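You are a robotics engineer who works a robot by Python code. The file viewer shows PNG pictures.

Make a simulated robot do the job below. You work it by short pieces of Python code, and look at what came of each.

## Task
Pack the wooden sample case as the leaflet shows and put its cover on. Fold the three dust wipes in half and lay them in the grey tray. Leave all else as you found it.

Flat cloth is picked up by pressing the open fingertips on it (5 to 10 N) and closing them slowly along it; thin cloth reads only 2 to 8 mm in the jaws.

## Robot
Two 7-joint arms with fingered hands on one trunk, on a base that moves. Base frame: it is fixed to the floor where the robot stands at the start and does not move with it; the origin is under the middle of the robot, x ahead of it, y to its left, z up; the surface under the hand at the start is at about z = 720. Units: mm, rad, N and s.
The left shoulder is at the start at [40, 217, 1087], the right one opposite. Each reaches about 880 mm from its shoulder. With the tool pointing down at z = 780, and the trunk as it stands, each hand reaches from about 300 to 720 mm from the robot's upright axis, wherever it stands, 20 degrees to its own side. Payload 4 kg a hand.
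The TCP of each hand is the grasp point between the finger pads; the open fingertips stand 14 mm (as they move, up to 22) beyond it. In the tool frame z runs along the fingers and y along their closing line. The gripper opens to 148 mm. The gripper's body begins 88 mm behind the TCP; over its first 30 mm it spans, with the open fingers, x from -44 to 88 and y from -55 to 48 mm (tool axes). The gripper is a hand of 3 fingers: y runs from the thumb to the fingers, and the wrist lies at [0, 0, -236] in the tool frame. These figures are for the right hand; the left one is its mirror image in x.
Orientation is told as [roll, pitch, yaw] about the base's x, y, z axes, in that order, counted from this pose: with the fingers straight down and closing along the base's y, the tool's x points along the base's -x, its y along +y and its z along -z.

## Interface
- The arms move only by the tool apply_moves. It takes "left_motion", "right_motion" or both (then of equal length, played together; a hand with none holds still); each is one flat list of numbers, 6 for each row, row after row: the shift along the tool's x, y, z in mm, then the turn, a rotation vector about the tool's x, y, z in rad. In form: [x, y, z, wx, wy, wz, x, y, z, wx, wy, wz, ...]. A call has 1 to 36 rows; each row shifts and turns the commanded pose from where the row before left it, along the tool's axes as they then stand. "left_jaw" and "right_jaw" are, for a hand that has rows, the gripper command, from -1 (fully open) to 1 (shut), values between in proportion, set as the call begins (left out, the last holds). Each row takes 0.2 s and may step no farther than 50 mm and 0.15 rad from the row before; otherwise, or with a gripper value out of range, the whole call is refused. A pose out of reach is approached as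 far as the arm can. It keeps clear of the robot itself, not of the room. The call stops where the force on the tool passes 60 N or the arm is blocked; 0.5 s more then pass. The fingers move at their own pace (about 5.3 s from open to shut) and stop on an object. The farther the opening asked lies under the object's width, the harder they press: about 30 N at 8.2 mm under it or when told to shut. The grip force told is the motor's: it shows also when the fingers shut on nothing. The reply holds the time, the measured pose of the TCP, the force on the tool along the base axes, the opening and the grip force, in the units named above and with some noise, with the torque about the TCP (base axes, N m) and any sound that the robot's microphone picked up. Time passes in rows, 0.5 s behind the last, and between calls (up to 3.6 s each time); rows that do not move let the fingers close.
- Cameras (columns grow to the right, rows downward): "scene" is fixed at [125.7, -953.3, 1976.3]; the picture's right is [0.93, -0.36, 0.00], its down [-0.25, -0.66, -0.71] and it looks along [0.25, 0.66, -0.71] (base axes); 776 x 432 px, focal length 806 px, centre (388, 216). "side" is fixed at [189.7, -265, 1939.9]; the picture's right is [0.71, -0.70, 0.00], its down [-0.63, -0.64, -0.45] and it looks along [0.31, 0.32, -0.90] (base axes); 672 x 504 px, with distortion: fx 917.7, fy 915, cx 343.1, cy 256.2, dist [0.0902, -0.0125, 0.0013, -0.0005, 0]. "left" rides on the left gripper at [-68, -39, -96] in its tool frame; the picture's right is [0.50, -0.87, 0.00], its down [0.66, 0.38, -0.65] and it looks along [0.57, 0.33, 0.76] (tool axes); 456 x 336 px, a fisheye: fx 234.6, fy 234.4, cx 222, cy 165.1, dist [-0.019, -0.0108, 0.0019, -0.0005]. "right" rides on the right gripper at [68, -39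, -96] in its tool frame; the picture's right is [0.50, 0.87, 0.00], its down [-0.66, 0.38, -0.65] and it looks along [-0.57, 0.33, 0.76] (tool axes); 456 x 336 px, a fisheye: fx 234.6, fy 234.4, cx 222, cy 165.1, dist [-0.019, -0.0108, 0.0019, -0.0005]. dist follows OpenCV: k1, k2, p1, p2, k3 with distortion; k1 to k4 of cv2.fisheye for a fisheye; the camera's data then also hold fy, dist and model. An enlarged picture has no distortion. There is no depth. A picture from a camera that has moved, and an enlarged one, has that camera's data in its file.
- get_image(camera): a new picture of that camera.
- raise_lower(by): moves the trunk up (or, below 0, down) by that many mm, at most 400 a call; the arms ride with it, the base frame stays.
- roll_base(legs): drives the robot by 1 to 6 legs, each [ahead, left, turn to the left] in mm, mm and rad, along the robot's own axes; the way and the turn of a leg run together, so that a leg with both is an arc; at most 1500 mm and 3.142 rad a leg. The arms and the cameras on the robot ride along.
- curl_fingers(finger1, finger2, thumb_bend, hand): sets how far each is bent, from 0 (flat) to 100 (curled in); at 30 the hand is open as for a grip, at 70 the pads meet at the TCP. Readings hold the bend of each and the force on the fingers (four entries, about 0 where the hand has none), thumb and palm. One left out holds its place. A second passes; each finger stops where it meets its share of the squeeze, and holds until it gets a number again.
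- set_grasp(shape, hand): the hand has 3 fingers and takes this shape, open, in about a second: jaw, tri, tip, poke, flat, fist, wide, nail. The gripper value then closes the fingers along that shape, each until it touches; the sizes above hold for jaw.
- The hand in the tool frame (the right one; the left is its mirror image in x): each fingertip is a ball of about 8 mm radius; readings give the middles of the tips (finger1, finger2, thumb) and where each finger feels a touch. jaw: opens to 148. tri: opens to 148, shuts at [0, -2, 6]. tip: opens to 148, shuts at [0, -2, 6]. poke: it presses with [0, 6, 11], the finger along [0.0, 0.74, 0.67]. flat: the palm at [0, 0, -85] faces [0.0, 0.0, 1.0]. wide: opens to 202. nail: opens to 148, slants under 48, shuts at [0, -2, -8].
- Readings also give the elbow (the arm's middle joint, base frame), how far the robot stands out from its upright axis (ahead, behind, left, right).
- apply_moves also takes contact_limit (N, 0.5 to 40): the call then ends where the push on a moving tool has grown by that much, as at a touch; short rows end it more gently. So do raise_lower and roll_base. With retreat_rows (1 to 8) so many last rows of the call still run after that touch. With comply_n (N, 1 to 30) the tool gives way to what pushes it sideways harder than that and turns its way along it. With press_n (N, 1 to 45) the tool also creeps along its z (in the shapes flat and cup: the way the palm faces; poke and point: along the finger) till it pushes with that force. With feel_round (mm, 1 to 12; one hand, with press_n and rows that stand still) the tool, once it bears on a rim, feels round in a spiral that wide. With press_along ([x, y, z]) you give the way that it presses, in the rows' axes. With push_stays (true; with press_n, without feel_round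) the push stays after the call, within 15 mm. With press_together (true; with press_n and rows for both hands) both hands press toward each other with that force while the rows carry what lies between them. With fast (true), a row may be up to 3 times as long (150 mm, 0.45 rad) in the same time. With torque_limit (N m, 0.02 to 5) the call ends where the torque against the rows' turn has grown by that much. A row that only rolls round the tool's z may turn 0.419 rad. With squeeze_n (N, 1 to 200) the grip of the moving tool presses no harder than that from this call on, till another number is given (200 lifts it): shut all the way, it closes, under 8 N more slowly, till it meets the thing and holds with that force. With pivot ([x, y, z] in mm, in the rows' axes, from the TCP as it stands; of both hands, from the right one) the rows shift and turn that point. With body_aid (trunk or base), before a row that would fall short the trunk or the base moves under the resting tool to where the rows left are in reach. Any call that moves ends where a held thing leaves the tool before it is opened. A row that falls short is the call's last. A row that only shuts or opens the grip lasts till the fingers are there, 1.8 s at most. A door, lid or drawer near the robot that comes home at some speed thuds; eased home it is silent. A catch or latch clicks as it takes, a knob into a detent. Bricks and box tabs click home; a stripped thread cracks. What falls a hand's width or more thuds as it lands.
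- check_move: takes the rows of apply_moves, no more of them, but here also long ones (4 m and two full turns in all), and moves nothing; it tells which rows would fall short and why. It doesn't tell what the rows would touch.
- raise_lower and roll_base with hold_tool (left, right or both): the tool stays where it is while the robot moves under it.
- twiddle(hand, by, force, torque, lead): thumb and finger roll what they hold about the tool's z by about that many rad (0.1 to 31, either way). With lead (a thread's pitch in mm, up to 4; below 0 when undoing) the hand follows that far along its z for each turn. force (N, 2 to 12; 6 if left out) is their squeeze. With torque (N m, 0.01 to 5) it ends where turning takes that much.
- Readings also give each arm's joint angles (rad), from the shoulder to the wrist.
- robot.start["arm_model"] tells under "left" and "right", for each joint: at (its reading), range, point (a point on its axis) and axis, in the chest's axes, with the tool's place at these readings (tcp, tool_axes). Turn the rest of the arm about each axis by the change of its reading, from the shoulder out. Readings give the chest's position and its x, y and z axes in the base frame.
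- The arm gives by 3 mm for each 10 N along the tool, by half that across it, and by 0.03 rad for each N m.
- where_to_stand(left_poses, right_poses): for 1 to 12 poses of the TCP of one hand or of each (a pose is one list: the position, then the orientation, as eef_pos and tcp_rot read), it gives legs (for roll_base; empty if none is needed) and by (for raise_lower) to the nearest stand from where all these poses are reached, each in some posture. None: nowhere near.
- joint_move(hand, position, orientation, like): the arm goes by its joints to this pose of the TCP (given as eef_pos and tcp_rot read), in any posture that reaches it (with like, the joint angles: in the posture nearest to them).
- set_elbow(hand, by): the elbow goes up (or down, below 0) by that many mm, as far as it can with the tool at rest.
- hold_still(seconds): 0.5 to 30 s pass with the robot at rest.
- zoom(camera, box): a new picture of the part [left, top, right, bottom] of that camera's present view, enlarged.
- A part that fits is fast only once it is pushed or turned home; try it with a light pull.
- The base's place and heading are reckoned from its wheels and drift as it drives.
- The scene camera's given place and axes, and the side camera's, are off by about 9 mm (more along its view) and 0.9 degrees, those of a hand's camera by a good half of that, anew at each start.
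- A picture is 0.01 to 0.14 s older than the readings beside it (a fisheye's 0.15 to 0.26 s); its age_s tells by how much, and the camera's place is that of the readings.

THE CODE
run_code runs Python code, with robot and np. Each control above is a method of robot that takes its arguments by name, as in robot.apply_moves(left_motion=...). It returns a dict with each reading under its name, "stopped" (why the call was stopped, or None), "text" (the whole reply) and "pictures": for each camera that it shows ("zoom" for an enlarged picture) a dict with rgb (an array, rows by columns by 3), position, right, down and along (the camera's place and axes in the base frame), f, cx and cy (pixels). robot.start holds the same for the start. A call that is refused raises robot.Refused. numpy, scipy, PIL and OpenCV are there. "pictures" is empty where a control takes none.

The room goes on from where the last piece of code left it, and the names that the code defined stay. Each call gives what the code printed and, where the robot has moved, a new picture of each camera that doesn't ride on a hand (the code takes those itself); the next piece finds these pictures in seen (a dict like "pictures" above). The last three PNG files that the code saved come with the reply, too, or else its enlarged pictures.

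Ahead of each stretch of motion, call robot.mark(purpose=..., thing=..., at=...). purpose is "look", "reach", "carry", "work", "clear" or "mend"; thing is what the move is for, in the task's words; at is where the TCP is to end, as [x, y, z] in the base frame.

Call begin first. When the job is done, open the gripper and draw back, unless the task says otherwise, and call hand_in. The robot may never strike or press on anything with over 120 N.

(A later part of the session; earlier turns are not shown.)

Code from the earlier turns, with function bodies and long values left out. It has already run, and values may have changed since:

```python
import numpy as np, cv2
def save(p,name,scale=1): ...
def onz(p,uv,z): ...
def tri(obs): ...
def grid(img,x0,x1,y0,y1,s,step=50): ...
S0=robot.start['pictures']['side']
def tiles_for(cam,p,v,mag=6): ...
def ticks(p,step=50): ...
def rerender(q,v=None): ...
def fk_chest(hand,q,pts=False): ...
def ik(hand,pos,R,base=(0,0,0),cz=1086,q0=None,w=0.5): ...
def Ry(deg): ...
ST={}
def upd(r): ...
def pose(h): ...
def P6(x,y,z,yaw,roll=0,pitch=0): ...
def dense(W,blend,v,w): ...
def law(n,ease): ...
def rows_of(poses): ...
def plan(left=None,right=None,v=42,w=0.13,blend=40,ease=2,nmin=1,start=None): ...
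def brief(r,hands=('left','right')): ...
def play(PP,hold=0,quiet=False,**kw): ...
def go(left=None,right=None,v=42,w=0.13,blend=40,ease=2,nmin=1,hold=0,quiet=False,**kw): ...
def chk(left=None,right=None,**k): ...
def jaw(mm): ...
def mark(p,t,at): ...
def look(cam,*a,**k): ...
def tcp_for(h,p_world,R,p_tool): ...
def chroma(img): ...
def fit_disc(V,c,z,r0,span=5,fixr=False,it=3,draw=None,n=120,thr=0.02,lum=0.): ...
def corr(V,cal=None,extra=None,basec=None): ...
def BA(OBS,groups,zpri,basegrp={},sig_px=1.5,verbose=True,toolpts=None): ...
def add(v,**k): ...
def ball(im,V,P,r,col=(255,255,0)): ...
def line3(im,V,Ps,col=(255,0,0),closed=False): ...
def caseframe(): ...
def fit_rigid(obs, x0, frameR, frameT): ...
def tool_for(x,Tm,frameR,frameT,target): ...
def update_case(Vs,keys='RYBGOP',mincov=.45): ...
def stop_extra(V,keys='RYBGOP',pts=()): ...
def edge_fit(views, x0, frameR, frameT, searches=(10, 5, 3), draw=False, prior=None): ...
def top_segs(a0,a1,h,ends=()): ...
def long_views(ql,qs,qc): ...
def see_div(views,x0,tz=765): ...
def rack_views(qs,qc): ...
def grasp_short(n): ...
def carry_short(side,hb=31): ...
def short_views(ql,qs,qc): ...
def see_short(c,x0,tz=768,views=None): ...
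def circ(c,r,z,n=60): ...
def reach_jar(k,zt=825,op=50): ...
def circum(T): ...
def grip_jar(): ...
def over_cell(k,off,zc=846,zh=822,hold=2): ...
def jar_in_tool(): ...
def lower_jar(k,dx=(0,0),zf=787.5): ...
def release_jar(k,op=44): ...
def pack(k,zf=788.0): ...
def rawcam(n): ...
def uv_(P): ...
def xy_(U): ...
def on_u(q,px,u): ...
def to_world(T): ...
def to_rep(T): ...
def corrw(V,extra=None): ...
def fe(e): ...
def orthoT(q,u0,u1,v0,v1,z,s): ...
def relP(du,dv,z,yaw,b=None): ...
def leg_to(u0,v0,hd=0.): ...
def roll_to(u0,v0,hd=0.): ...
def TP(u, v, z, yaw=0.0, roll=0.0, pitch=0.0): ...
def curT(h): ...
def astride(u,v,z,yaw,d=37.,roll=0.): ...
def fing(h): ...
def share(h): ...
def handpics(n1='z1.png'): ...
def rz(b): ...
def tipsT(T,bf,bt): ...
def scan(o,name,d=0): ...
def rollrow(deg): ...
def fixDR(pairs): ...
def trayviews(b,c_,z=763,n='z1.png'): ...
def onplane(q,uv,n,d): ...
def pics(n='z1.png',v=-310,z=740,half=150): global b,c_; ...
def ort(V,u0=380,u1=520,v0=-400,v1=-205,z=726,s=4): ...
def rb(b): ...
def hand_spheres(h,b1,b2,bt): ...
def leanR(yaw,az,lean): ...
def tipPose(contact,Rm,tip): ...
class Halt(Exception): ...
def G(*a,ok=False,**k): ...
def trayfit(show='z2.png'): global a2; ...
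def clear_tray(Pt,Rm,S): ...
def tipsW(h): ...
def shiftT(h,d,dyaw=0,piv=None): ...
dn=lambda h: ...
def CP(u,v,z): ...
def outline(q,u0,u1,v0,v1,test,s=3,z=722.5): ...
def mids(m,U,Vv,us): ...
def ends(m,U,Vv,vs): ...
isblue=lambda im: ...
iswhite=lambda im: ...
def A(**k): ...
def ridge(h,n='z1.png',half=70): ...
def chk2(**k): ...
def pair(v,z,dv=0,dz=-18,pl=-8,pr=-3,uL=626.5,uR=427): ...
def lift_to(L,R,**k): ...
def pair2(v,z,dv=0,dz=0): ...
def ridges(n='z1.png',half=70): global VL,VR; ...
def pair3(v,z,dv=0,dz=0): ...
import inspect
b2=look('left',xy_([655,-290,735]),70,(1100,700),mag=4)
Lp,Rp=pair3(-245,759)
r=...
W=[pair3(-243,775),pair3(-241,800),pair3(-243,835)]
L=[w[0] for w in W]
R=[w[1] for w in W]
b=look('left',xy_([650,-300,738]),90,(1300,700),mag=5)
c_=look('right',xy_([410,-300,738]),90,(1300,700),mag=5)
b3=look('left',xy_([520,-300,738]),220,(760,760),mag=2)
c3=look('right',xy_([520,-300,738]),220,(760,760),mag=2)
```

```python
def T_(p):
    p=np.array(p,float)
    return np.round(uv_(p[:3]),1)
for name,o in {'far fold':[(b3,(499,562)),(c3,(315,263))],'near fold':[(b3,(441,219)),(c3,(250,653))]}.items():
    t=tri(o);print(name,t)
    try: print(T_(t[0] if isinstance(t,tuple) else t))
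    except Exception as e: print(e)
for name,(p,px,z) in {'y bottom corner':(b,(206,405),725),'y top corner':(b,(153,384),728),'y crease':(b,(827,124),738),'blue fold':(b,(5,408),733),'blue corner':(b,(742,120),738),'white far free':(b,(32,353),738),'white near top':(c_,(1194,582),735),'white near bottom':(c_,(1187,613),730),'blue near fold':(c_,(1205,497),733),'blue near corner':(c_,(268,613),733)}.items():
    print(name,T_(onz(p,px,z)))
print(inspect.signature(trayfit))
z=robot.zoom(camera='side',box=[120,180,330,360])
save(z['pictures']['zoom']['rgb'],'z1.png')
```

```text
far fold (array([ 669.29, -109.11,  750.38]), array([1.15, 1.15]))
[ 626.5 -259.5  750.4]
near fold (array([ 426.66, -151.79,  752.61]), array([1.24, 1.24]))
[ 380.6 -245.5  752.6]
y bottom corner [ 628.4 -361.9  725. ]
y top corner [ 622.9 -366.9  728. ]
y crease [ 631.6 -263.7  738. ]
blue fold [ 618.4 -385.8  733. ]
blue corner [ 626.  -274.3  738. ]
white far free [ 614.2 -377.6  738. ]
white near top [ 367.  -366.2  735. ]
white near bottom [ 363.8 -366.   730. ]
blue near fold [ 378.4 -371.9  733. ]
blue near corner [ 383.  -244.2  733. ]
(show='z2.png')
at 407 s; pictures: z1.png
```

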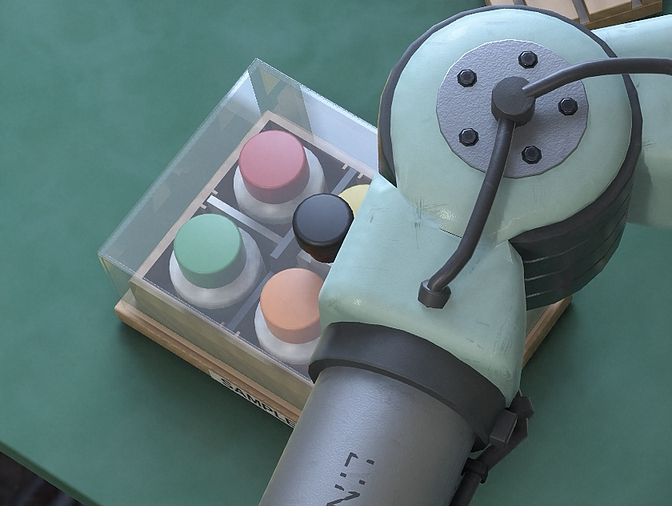

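```python
p0=robot.start['pictures']
print(p0.keys())
import cv2
save(cv2.resize(p0['scene']['rgb'],None,fx=2,fy=2,interpolation=cv2.INTER_CUBIC),'z1.png')
save(cv2.resize(p0['side']['rgb'],None,fx=2,fy=2,interpolation=cv2.INTER_CUBIC),'z2.png')
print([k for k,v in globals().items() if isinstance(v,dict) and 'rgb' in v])
```

```text
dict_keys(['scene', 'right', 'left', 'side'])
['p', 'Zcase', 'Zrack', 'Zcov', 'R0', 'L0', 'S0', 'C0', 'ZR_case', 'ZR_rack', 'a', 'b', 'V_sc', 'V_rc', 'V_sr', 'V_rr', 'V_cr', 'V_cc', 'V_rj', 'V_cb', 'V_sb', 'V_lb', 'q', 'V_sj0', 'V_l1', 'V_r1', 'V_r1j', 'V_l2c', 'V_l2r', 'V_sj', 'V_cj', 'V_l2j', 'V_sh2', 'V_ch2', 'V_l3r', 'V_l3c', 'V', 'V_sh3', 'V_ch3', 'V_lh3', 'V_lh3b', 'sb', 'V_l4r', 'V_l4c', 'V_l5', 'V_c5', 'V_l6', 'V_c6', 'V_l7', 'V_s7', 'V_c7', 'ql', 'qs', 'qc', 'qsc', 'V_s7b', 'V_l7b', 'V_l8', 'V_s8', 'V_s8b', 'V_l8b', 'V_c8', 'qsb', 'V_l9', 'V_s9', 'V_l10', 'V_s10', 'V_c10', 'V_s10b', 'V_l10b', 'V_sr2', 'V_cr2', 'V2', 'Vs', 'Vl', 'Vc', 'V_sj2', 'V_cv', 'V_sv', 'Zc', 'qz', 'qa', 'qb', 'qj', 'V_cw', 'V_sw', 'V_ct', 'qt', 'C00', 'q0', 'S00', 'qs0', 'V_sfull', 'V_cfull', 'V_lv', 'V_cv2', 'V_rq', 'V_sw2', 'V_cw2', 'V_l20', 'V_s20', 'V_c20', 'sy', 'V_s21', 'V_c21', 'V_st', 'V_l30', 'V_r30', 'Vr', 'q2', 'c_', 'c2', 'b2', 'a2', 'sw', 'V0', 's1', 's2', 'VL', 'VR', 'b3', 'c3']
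at 407 s; pictures: z1.png, z2.png
```

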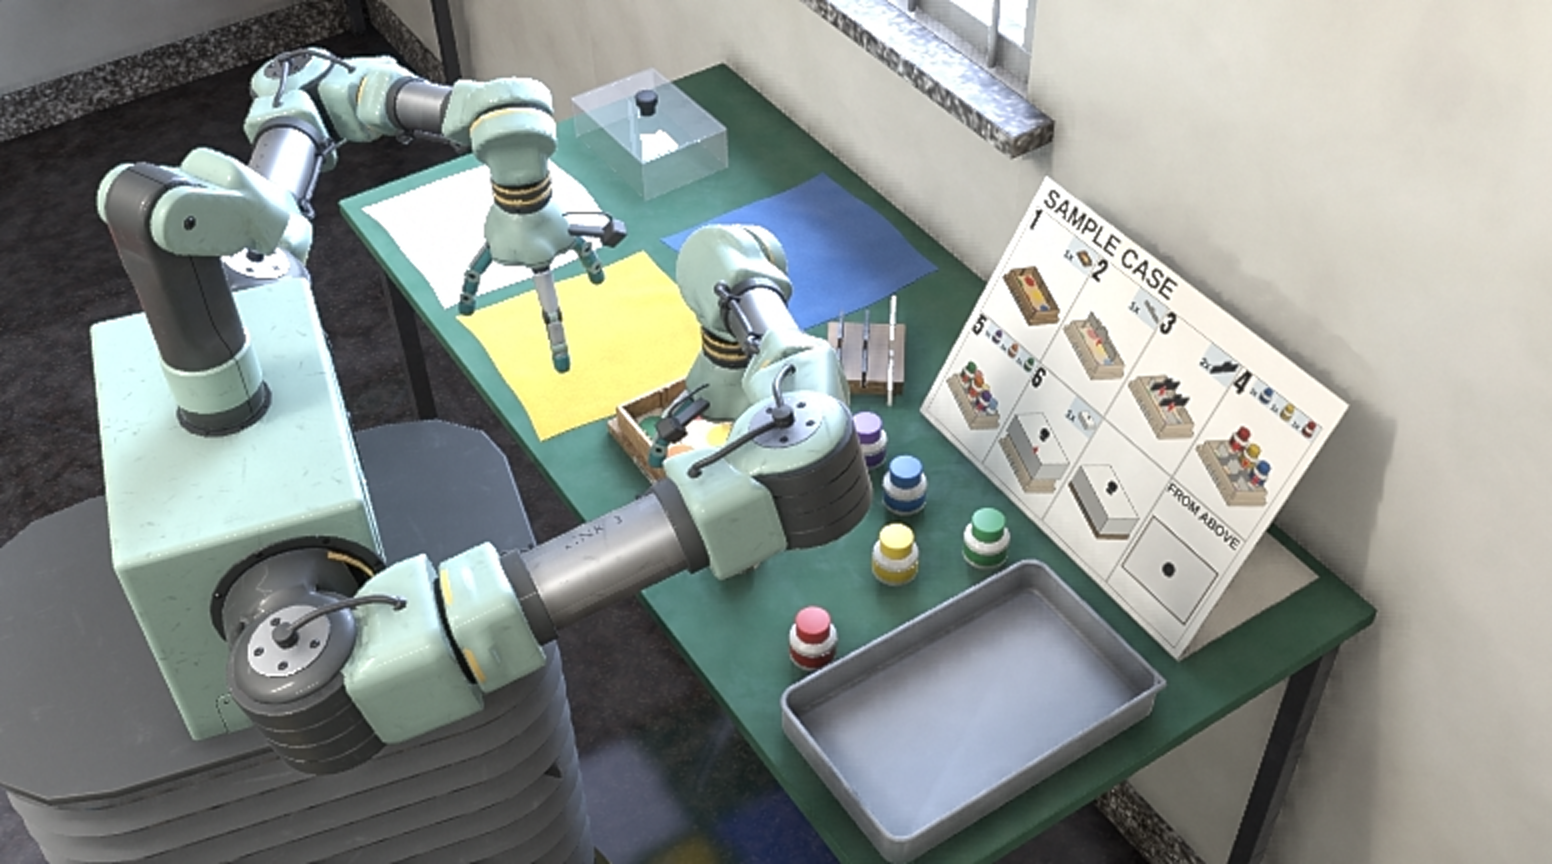

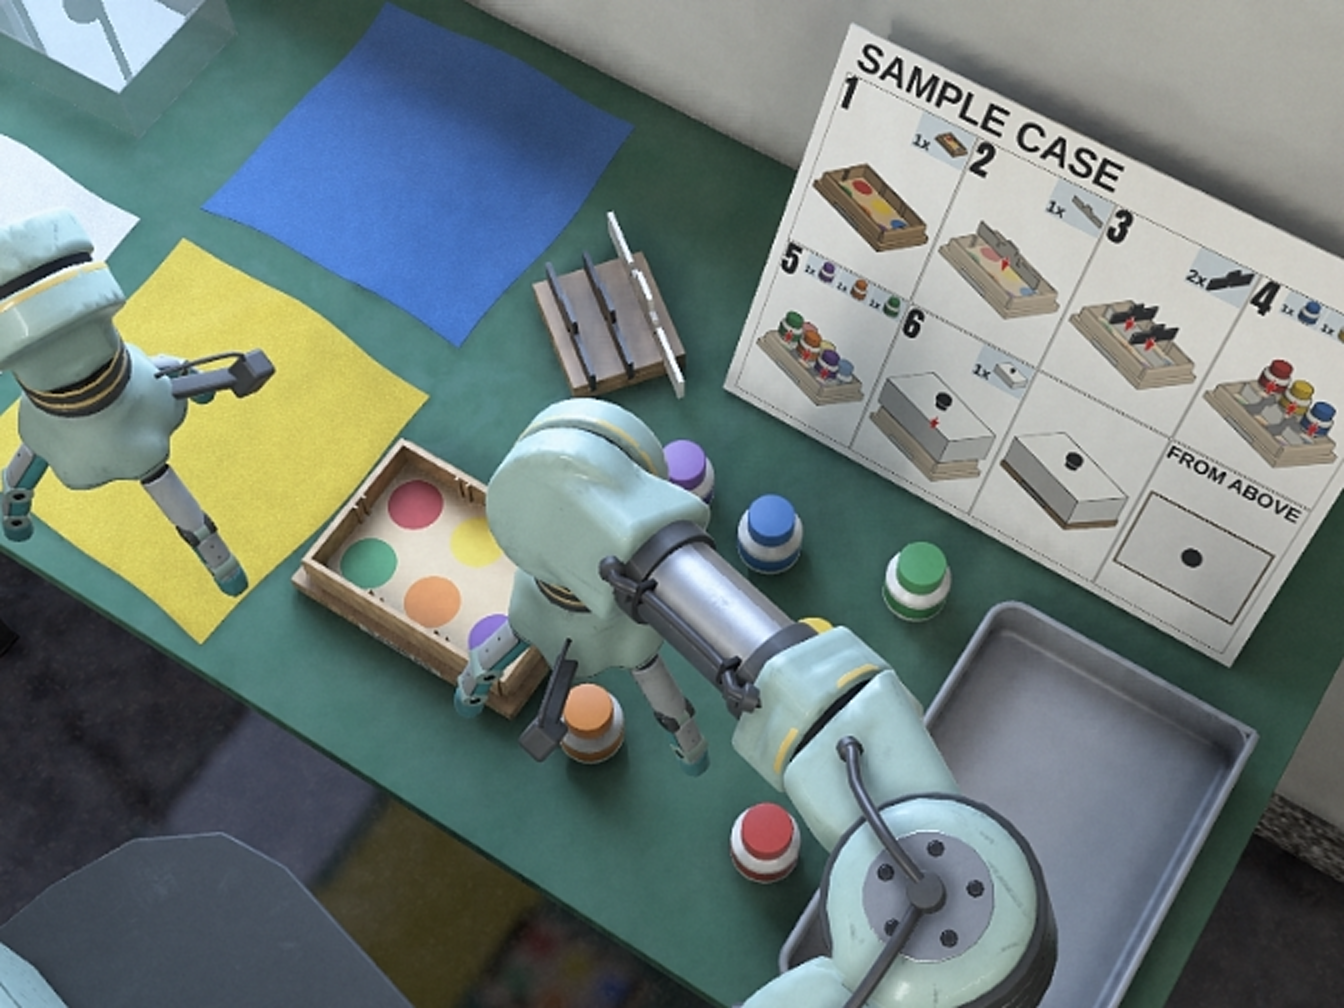

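```python
S=S0
def P_(px,z=723): return np.array(onz(S,(px[0]/2-.25,px[1]/2-.25),z))
Y=[P_(p) for p in [(185,238),(429,398),(202,644)]]
B=[P_(p) for p in [(388,3),(634,127),(459,347),(202,209)]]
print('yellow',[round(float(np.linalg.norm(Y[i]-Y[i+1])),1) for i in range(2)],[T_(y) for y in Y])
print('blue',[round(float(np.linalg.norm(B[i]-B[(i+1)%4])),1) for i in range(4)],[T_(y) for y in B])
# triangulate the yellow far edge from the two left-camera views
print('crease',tri([(b,(827,124)),(b2,(535,93))]))
print('bottom corner',tri([(b,(206,405)),(b2,(52,677))]))
save(np.hstack([cv2.resize(b['rgb'],(760,410)),cv2.resize(b2['rgb'],(644,410))]),'z1.png')
```

```text
yellow [248.8, 250.5] [array([631.6, 487.4, 723. ]), array([614.9, 239.1, 723. ]), array([365. , 256.5, 723. ])]
blue [247.7, 250.5, 247.5, 252.1] [array([912.8, 494.4, 723. ]), array([914.8, 246.8, 723. ]), array([664.3, 246.2, 723. ]), array([660.7, 493.7, 723. ])]
crease (array([ 674.22, -110.96,  733.3 ]), array([0.33, 0.33]))
bottom corner (array([ 693.97, -209.91,  719.92]), array([0.12, 0.12]))
at 407 s; pictures: z1.png
```

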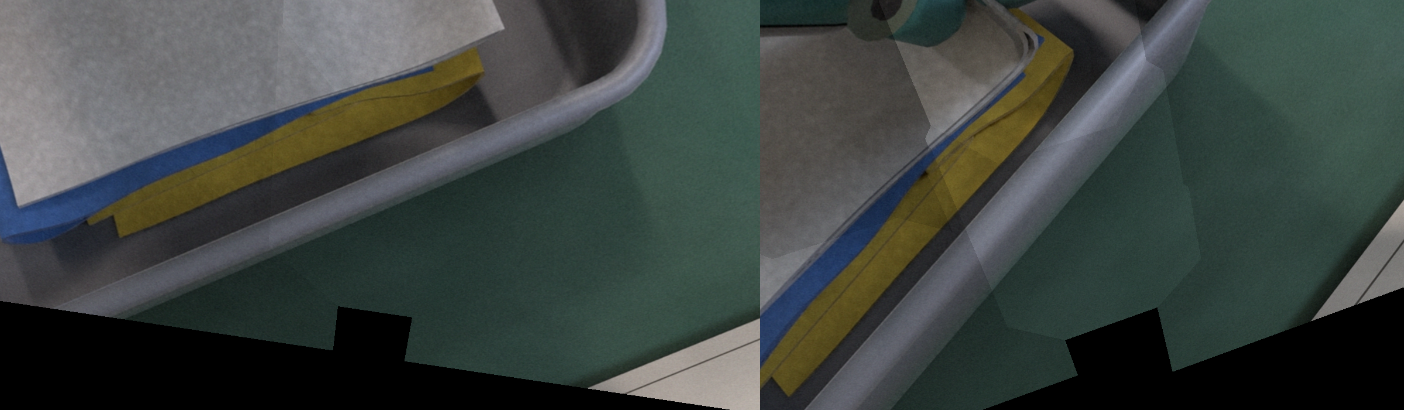

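```python
bb=look('left',xy_([628,-300,730]),35,(1300,700),mag=6)
im=bb['rgb'].astype(float);im=np.clip((im-20)*2.0,0,255).astype(np.uint8)
save(im,'z1.png')
```

```text
at 407 s; pictures: z1.png
```

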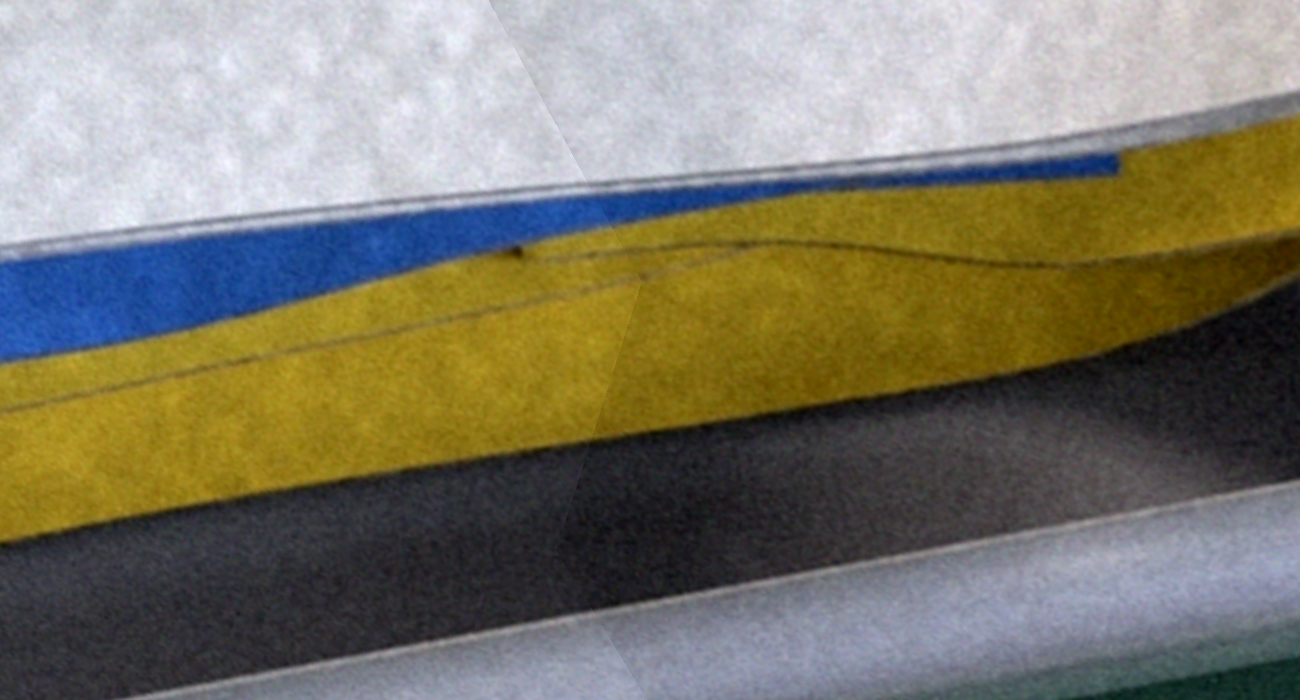

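```python
qb,qc,qb2=corrw(b),corrw(c_),corrw(b2)
print('crease',T_(tri([(qb,(827,124)),(qb2,(535,93))])[0]))
print('bottom corner',T_(tri([(qb,(206,405)),(qb2,(52,677))])[0]))
for name,(p,px,z) in {'y bottom corner':(qb,(206,405),725),'y top corner':(qb,(153,384),728),'y crease':(qb,(827,124),738),'blue fold':(qb,(5,408),733),'blue corner':(qb,(742,120),738),'white far free':(qb,(32,353),738),'white near top':(qc,(1194,582),735),'white near bottom':(qc,(1187,613),730),'blue near fold':(qc,(1205,497),733),'blue near corner':(qc,(268,613),733)}.items():
    print(name,T_(onz(p,px,z)))
for name,o in {'far fold':[(corrw(b3),(499,562)),(corrw(c3),(315,263))],'near fold':[(corrw(b3),(441,219)),(corrw(c3),(250,653))]}.items():
    t=tri(o);print(name,T_(t[0]),t[1])
Lb=[TP(600,-205,868,18),TP(530,-130,880,55)]
Rb=[TP(415,-275,868,0),TP(385,-380,890,0)]
chk2(left=Lb,right=Rb,v=25,blend=20)
print(ST['left_elbow'],ST['right_elbow'],ST['robot x, y, heading'])
save(b3['rgb'],'z1.png')
```

```text
crease [ 655.5 -240.4  737.1]
bottom corner [ 656.  -341.3  718.8]
y bottom corner [ 657.3 -339.7  725. ]
y top corner [ 652.1 -345.   728. ]
y crease [ 655.4 -240.9  738. ]
blue fold [ 648.5 -364.3  733. ]
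blue corner [ 650.3 -251.8  738. ]
white far free [ 643.8 -356.2  738. ]
white near top [ 395.  -354.5  735. ]
white near bottom [ 391.9 -354.5  730. ]
blue near fold [ 406.7 -359.5  733. ]
blue near corner [ 403.6 -233.4  733. ]
far fold [ 649.1 -234.6  747. ] [0.15 0.15]
near fold [ 401.5 -235.   751.1] [0.55 0.55]
10 every row is in reach
[446.0, 74.0, 1099.0] [530.0, -405.0, 1169.0] [108.7, -290.4, 0.178]
at 407 s; pictures: scene, side, z1.png
```

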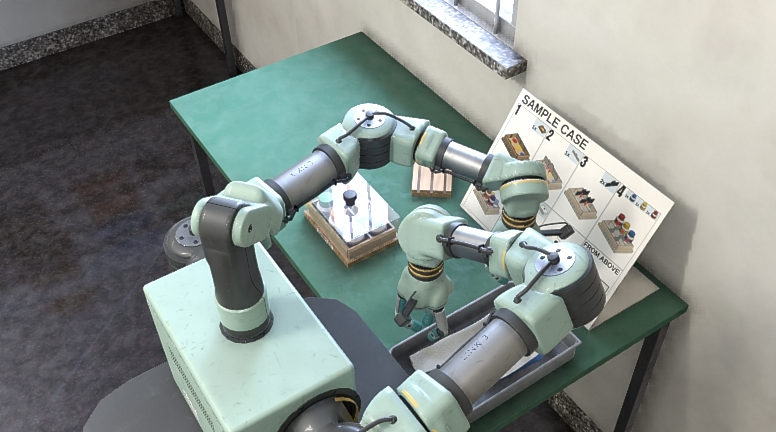

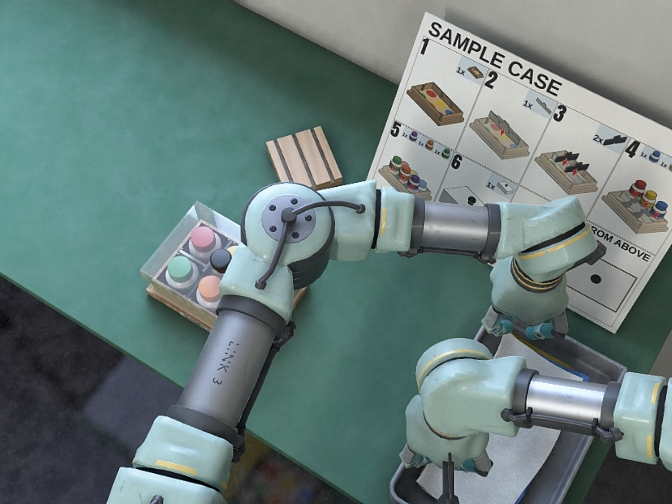

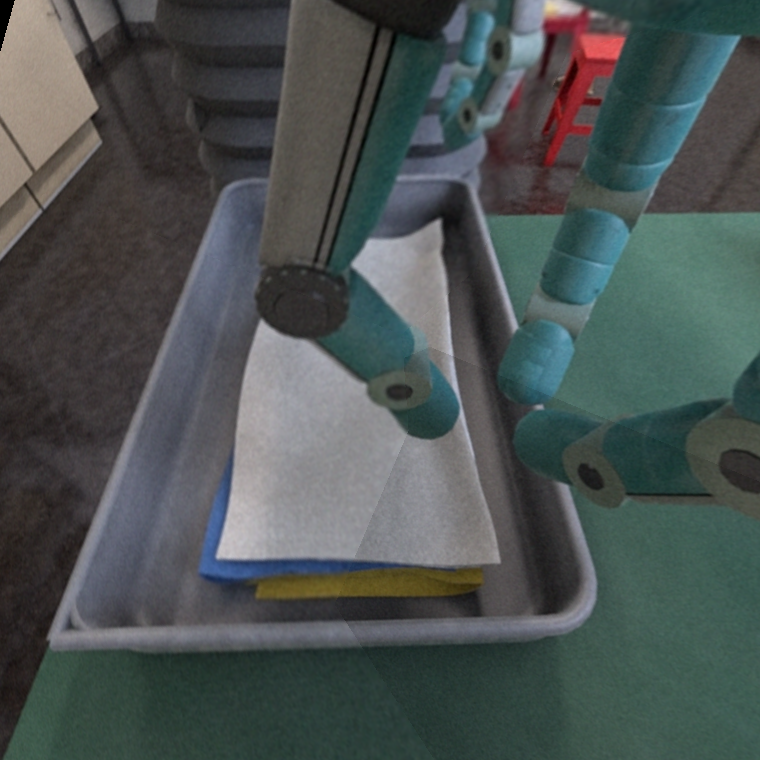

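```python
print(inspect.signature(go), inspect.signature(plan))
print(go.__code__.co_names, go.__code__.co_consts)
save(c3['rgb'],'z1.png')
```

```text
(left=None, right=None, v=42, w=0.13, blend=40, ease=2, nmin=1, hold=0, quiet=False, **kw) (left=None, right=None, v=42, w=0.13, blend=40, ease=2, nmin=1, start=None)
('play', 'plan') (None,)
at 407 s; pictures: z1.png
```

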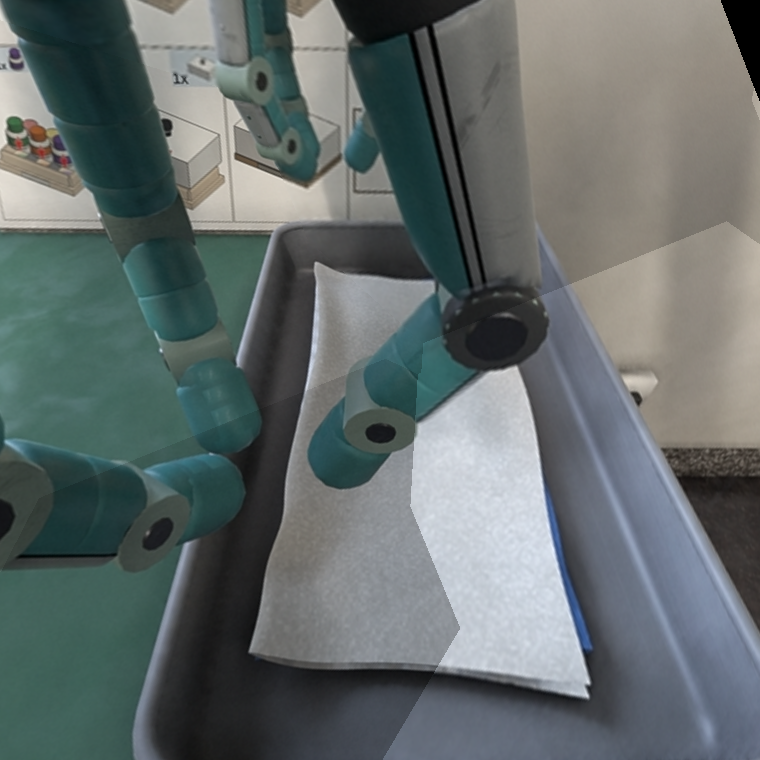

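```python
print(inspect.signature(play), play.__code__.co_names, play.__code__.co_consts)
print(curT('left'),curT('right'),ST['time'])
im=robot.get_image(camera='side')
save(im['pictures']['side']['rgb'],'z1.png')
```

```text
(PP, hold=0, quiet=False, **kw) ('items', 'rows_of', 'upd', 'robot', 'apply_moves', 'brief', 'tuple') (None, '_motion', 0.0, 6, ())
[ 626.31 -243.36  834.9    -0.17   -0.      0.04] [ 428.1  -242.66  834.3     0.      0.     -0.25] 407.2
at 407 s; pictures: z1.png
```

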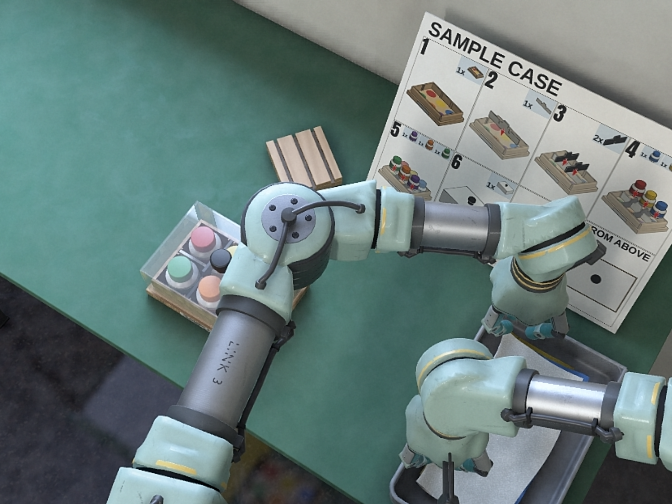

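```python
Lb=[TP(600,-205,868,18),TP(530,-130,880,55)]
Rb=[TP(415,-275,868,0),TP(380,-360,885,0)]
mark('clear','dust wipes',Rb[-1])
r=G(left=Lb,right=Rb,v=20,w=0.1,blend=20,hold=3,left_jaw=-1,right_jaw=-1)
print(r.get('stopped'))
fing('left');fing('right')
b4=look('left',xy_([525,-255,738]),160,(1400,800),mag=3.5)
save(b4['rgb'],'z1.png')
c4=look('right',xy_([410,-300,735]),100,(1200,700),mag=4)
save(c4['rgb'],'z2.png')
```

```text
left t=410.4 [535.5 -24.6 880.9] [-0.17  0.   64.57] F [ 0.2 -0.2 -0.3] M [ 0.02 -0.01  0.  ] open 148.0 grip 0.0 q [ 1.62  0.73 -1.53  1.92 -2.17  1.99 -0.07]
right t=410.4 [ 427.2 -277.9  885.7] [ 0.11 -0.11 10.08] F [-0.4  0.4  0.1] M [-0.09 -0.06  0.02] open 147.4 grip 0.0 q [ 1.98  0.3  -1.86  2.31  2.15 -1.41  0.75]
None
left [ 530.28 -129.1   880.9    -0.17    0.     54.7 ] bend [30.0, 30.0, 30.0] tips [[-71.2, 41.6, 5.4], [71.3, 41.6, 6.2], [-0.2, -81.8, 5.9]] f [0.1, 0.0, 0.0, 0.1, 0.1, 0.1] F [0.2, -0.2, -0.3] M [0.02, -0.01, 0.0] open 148.0
right [ 380.15 -360.08  885.7     0.11   -0.11    0.21] bend [30.0, 29.0, 30.0] tips [[70.3, 41.5, 6.3], [-70.8, 41.3, 5.6], [0.1, -82.1, 5.3]] f [0.0, 0.0, 0.0, 0.1, 0.0, 0.0] F [-0.4, 0.4, 0.1] M [-0.09, -0.06, 0.02] open 147.4
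at 410 s; pictures: scene, side, z1.png, z2.png
```

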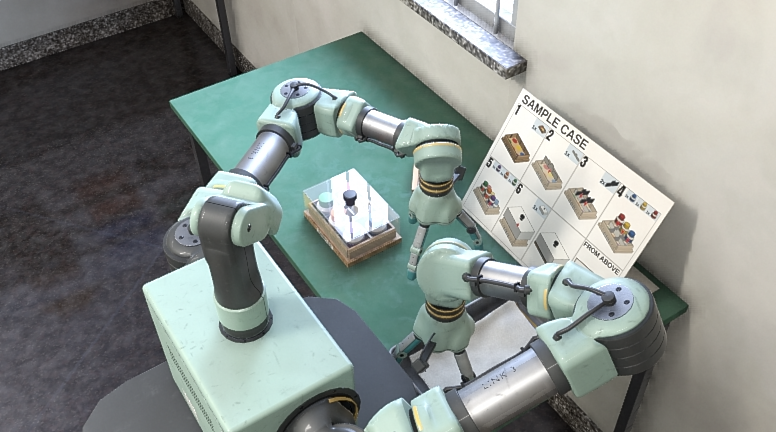

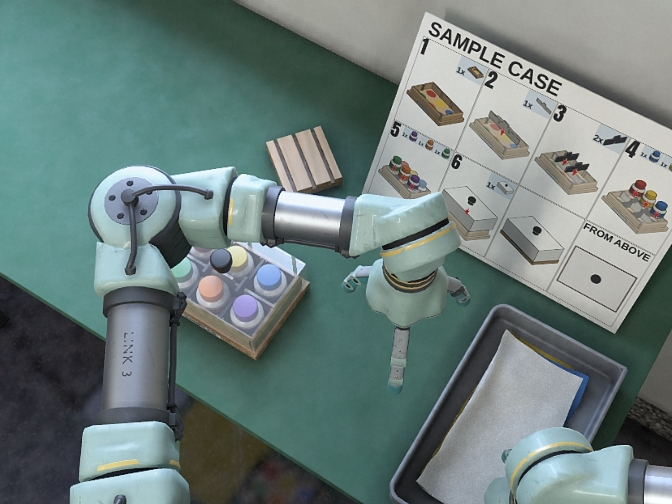

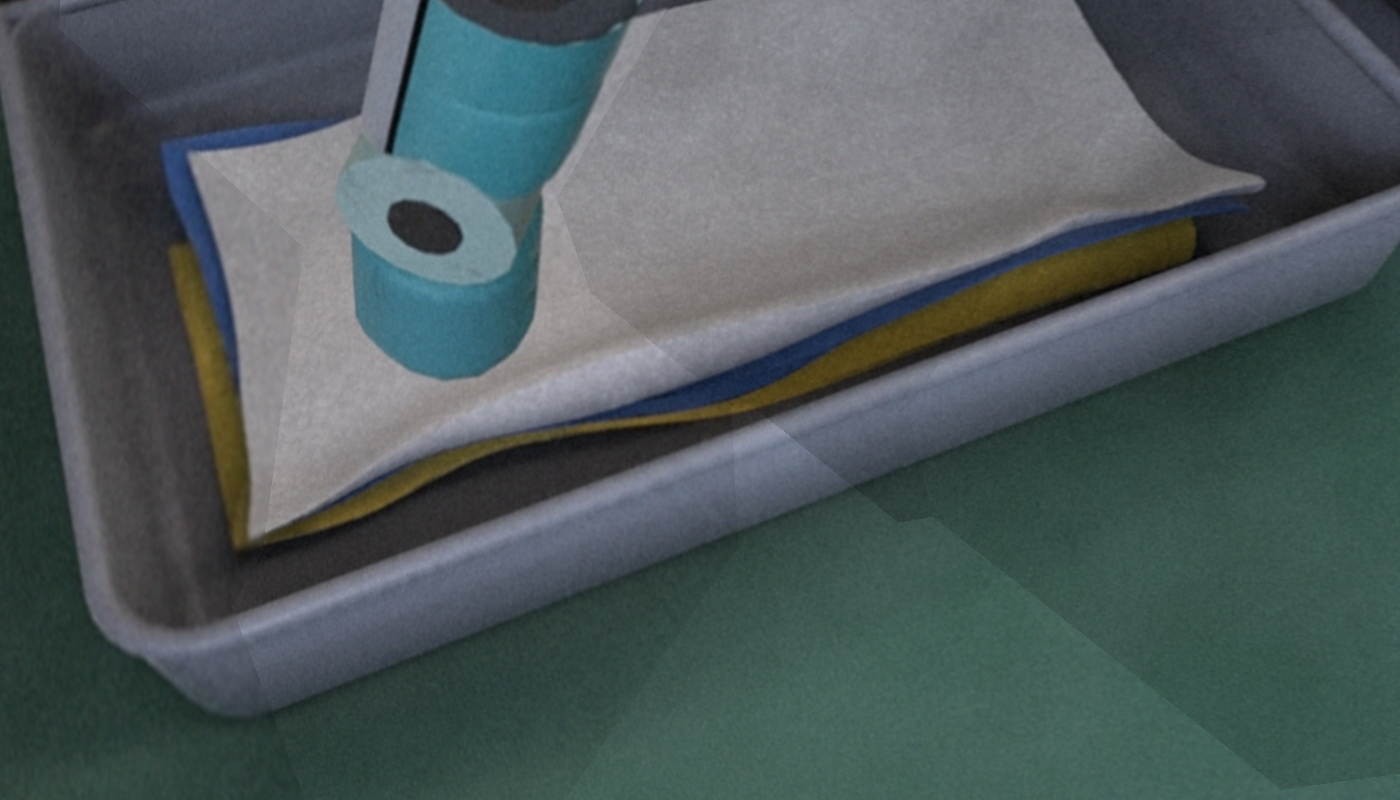

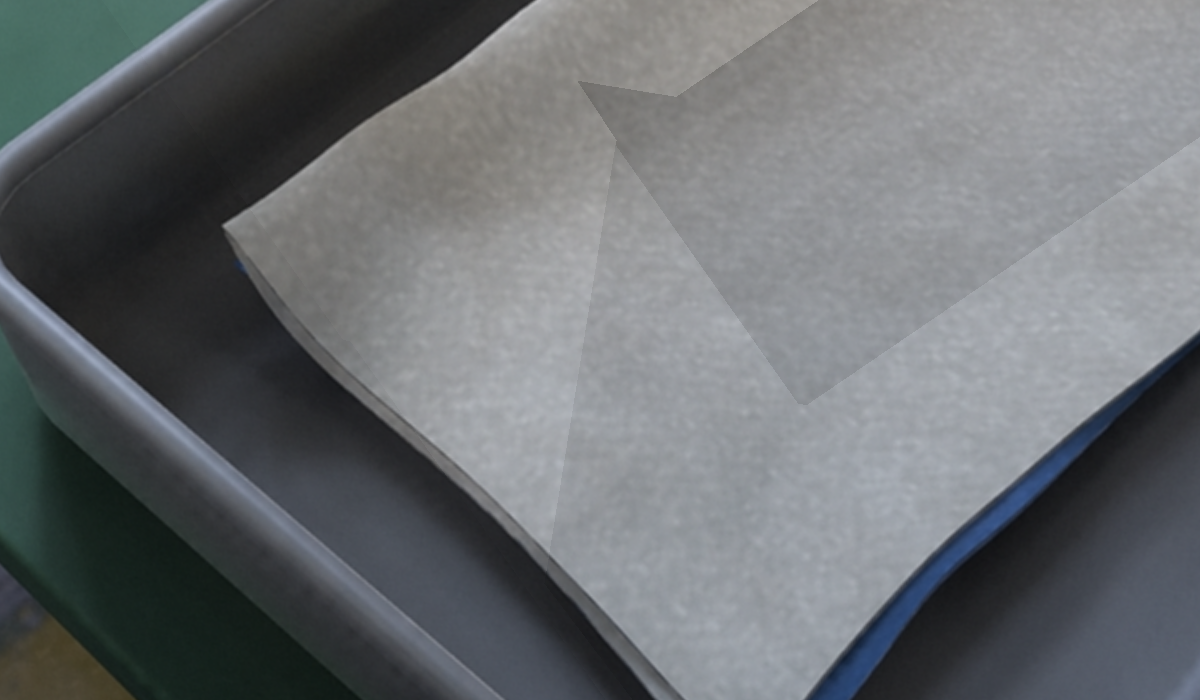

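```python
q4=corrw(b4)
for px in [(238,548),(330,528),(420,482),(500,447),(600,428),(720,415),(830,385),(950,325),(1080,283),(1193,243)]:
    print(px,T_(onz(q4,px,733)),T_(onz(q4,px,738)))
print('y corner',T_(tri([(q4,(170,247)),(qb,(206,405))])[0]),'crease',T_(tri([(q4,(238,548)),(qb,(827,124))])[0]))
print('white far fold',T_(tri([(q4,(253,540)),(qb,(862,48))])[0]),'white near fold',T_(tri([(q4,(1265,184)),(qc,(248,597))])[0]))
print('blue near corner',T_(tri([(q4,(1249,208)),(qc,(268,613))])[0]),'blue far fold',T_(tri([(q4,(162,145)),(qb,(5,408))])[0]))
a2=look('side',xy_([526,-300,763]),260,(1000,900),mag=3)
save(a2['rgb'],'z1.png')
im=grid(orthoT(q4,380,690,-400,-190,733,4),380,690,-400,-190,4,20)
save(im,'z2.png')
zc=robot.zoom(camera='scene',box=[280,150,420,275])
save(zc['pictures']['zoom']['rgb'],'z3.png')
```

```text
(238, 548) [ 655.1 -242.2  733. ] [ 654.  -239.2  738. ]
(330, 528) [ 635.3 -239.3  733. ] [ 634.6 -236.4  738. ]
(420, 482) [ 613.8 -243.   733. ] [ 613.6 -240.   738. ]
(500, 447) [ 594.4 -244.8  733. ] [ 594.6 -241.8  738. ]
(600, 428) [ 571.5 -240.9  733. ] [ 572.1 -237.9  738. ]
(720, 415) [ 544.5 -233.6  733. ] [ 545.7 -230.8  738. ]
(830, 385) [ 517.4 -231.4  733. ] [ 519.1 -228.6  738. ]
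(950, 325) [ 483.1 -236.   733. ] [ 485.5 -233.2  738. ]
(1080, 283) [ 447.3 -235.1  733. ] [ 450.5 -232.2  738. ]
(1193, 243) [ 414.3 -235.2  733. ] [ 418.1 -232.3  738. ]
y corner [ 657.  -339.7  726. ] crease [ 654.7 -240.5  735.7]
white far fold [ 649.1 -234.4  746.9] white near fold [ 401.6 -234.6  750.5]
blue near corner [ 401.6 -235.   741.2] blue far fold [ 650.  -361.4  740.5]
at 410 s; pictures: z1.png, z2.png, z3.png
```

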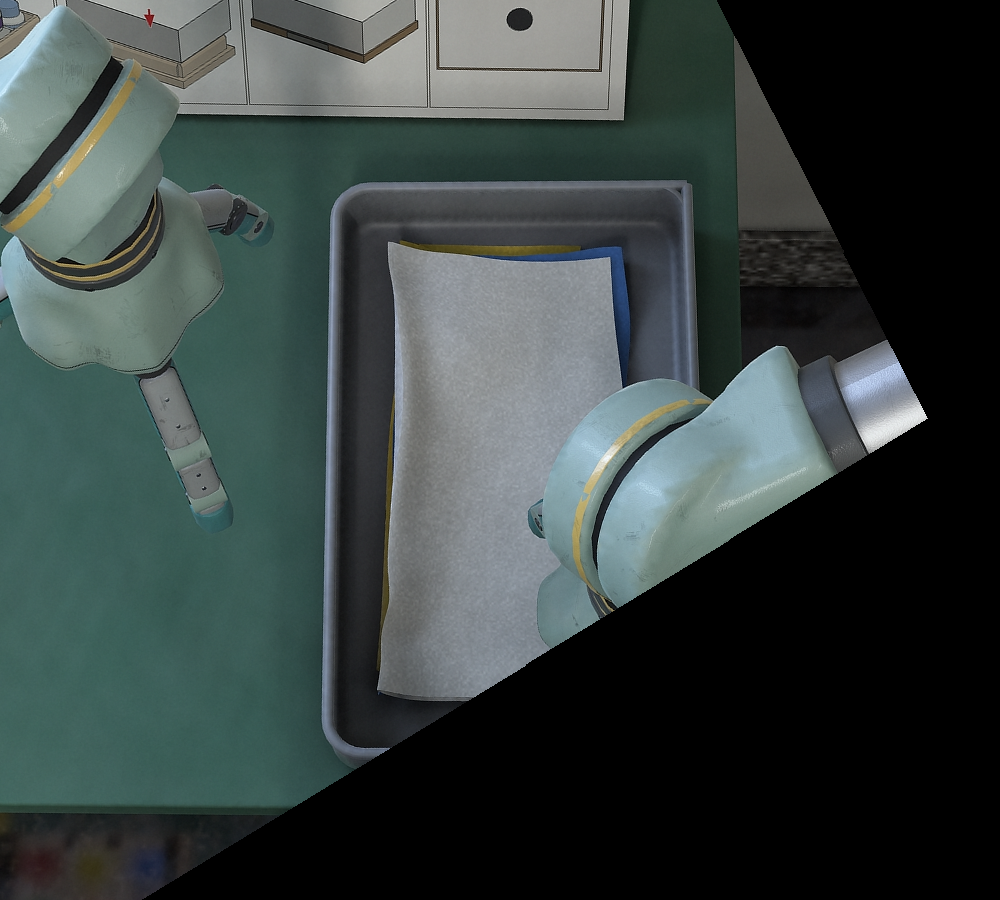

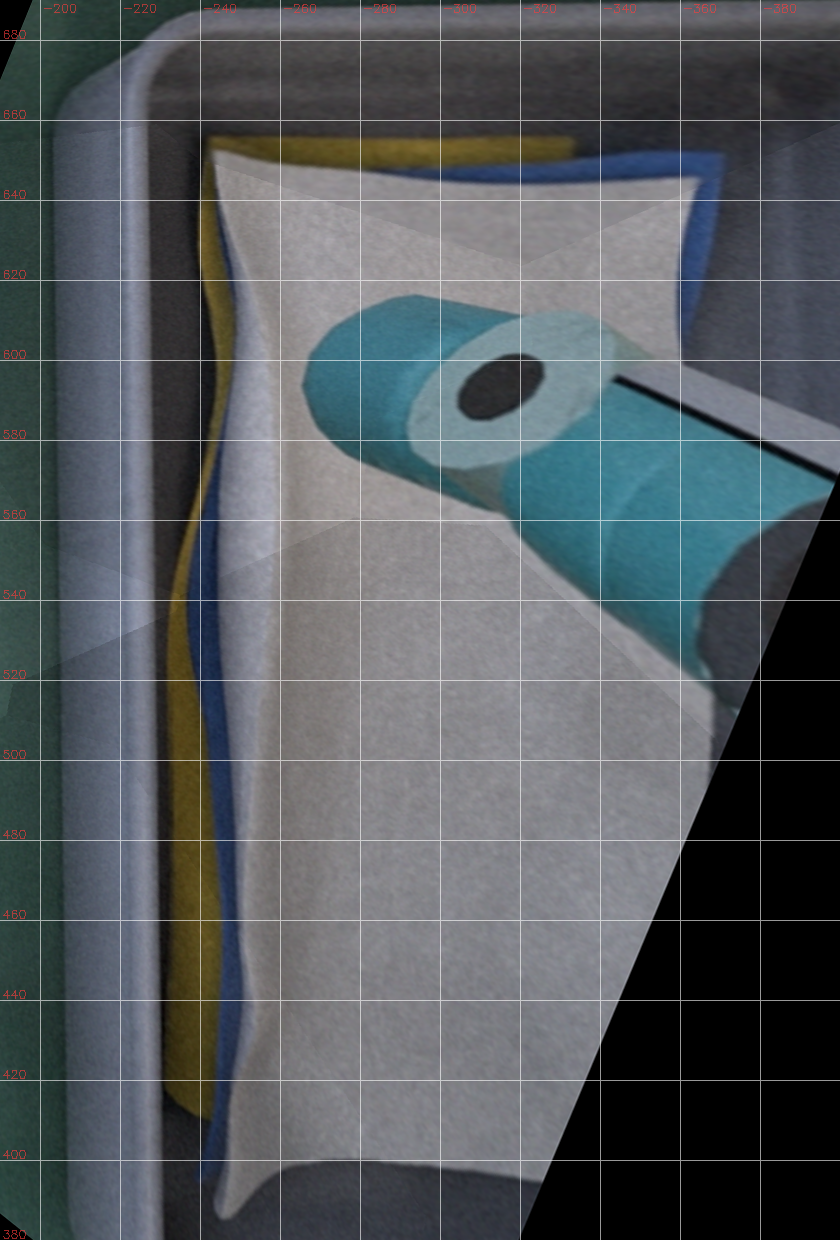

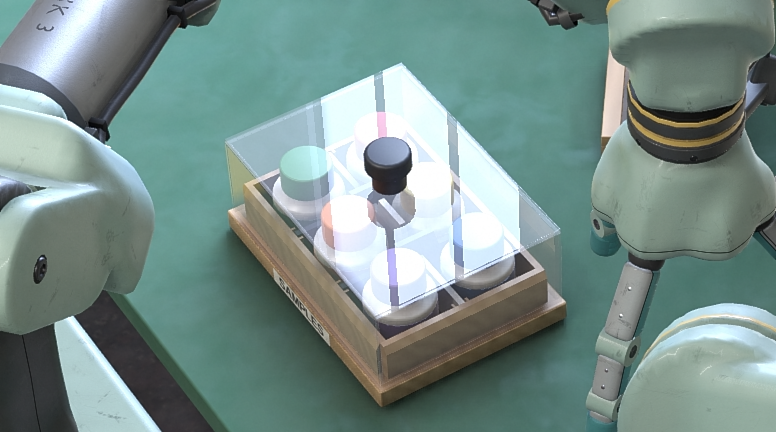

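```python
s=robot.get_image(camera='side')['pictures']['side']['rgb']
bl=(0.5*np.asarray(s,float)+0.5*np.asarray(p0['side']['rgb'],float)).astype(np.uint8)
save(cv2.resize(bl,None,fx=2,fy=2,interpolation=cv2.INTER_CUBIC),'z1.png')
z1=robot.zoom(camera='side',box=[140,200,320,370])['pictures']['zoom']['rgb']
save(z1,'z2.png')
z2=robot.zoom(camera='side',box=[360,10,672,290])['pictures']['zoom']['rgb']
save(z2,'z3.png')
```

```text
at 410 s; pictures: z1.png, z2.png, z3.png
```

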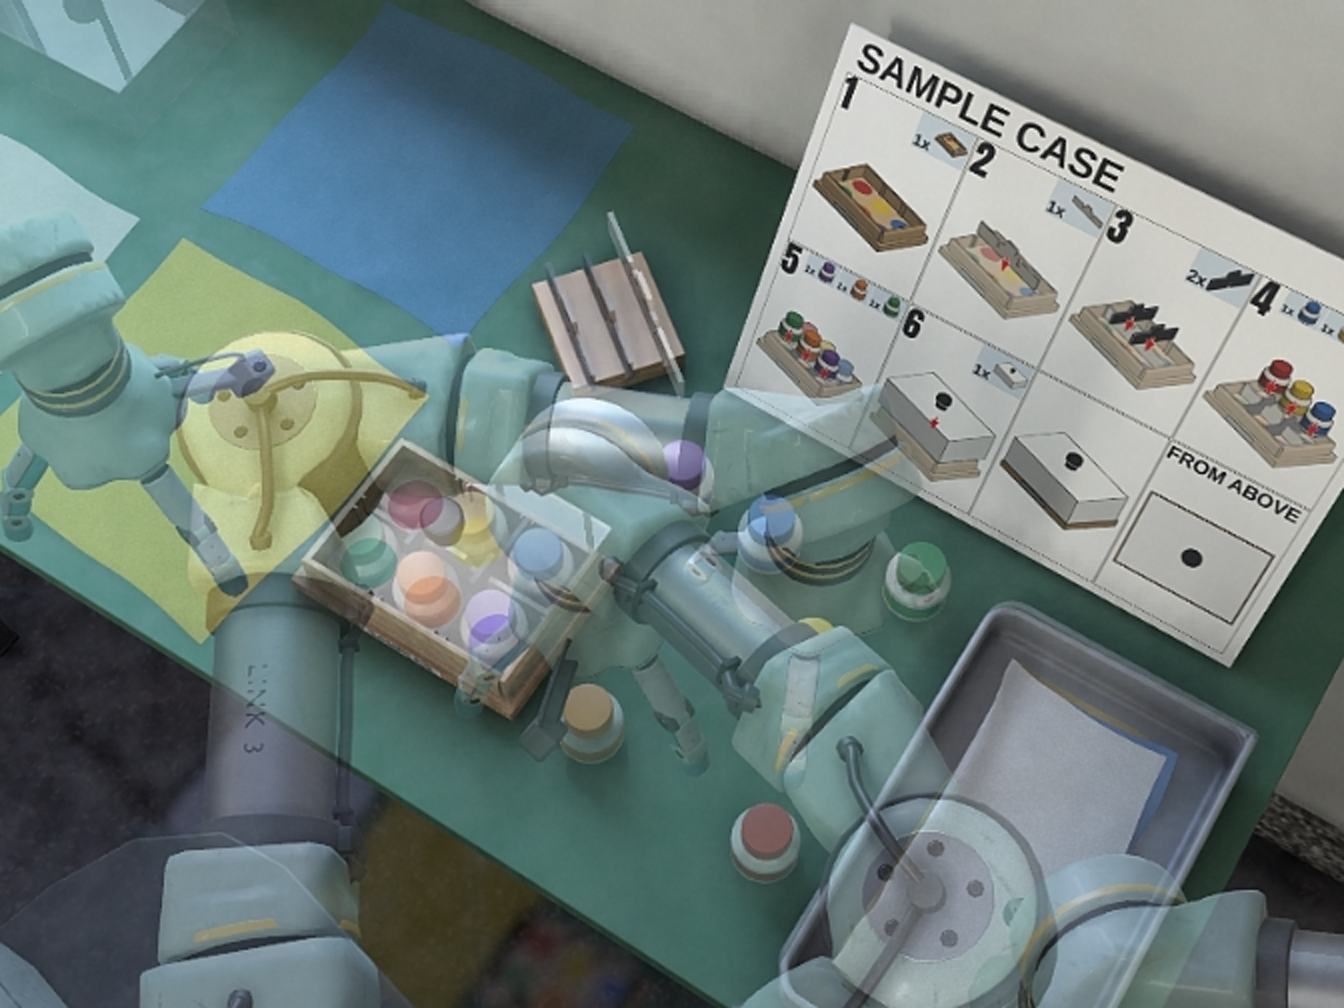

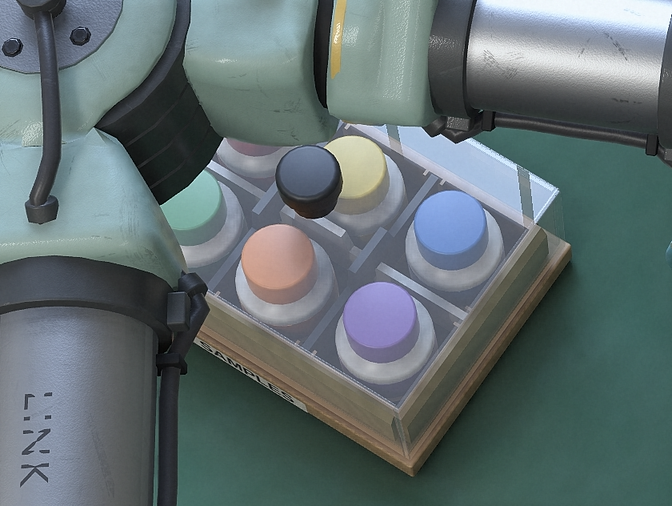

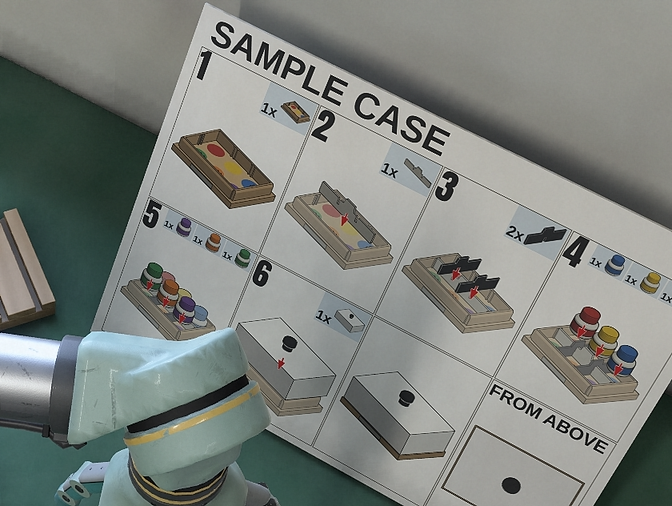

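Request:
hand_in()

```text
Handed in.
```

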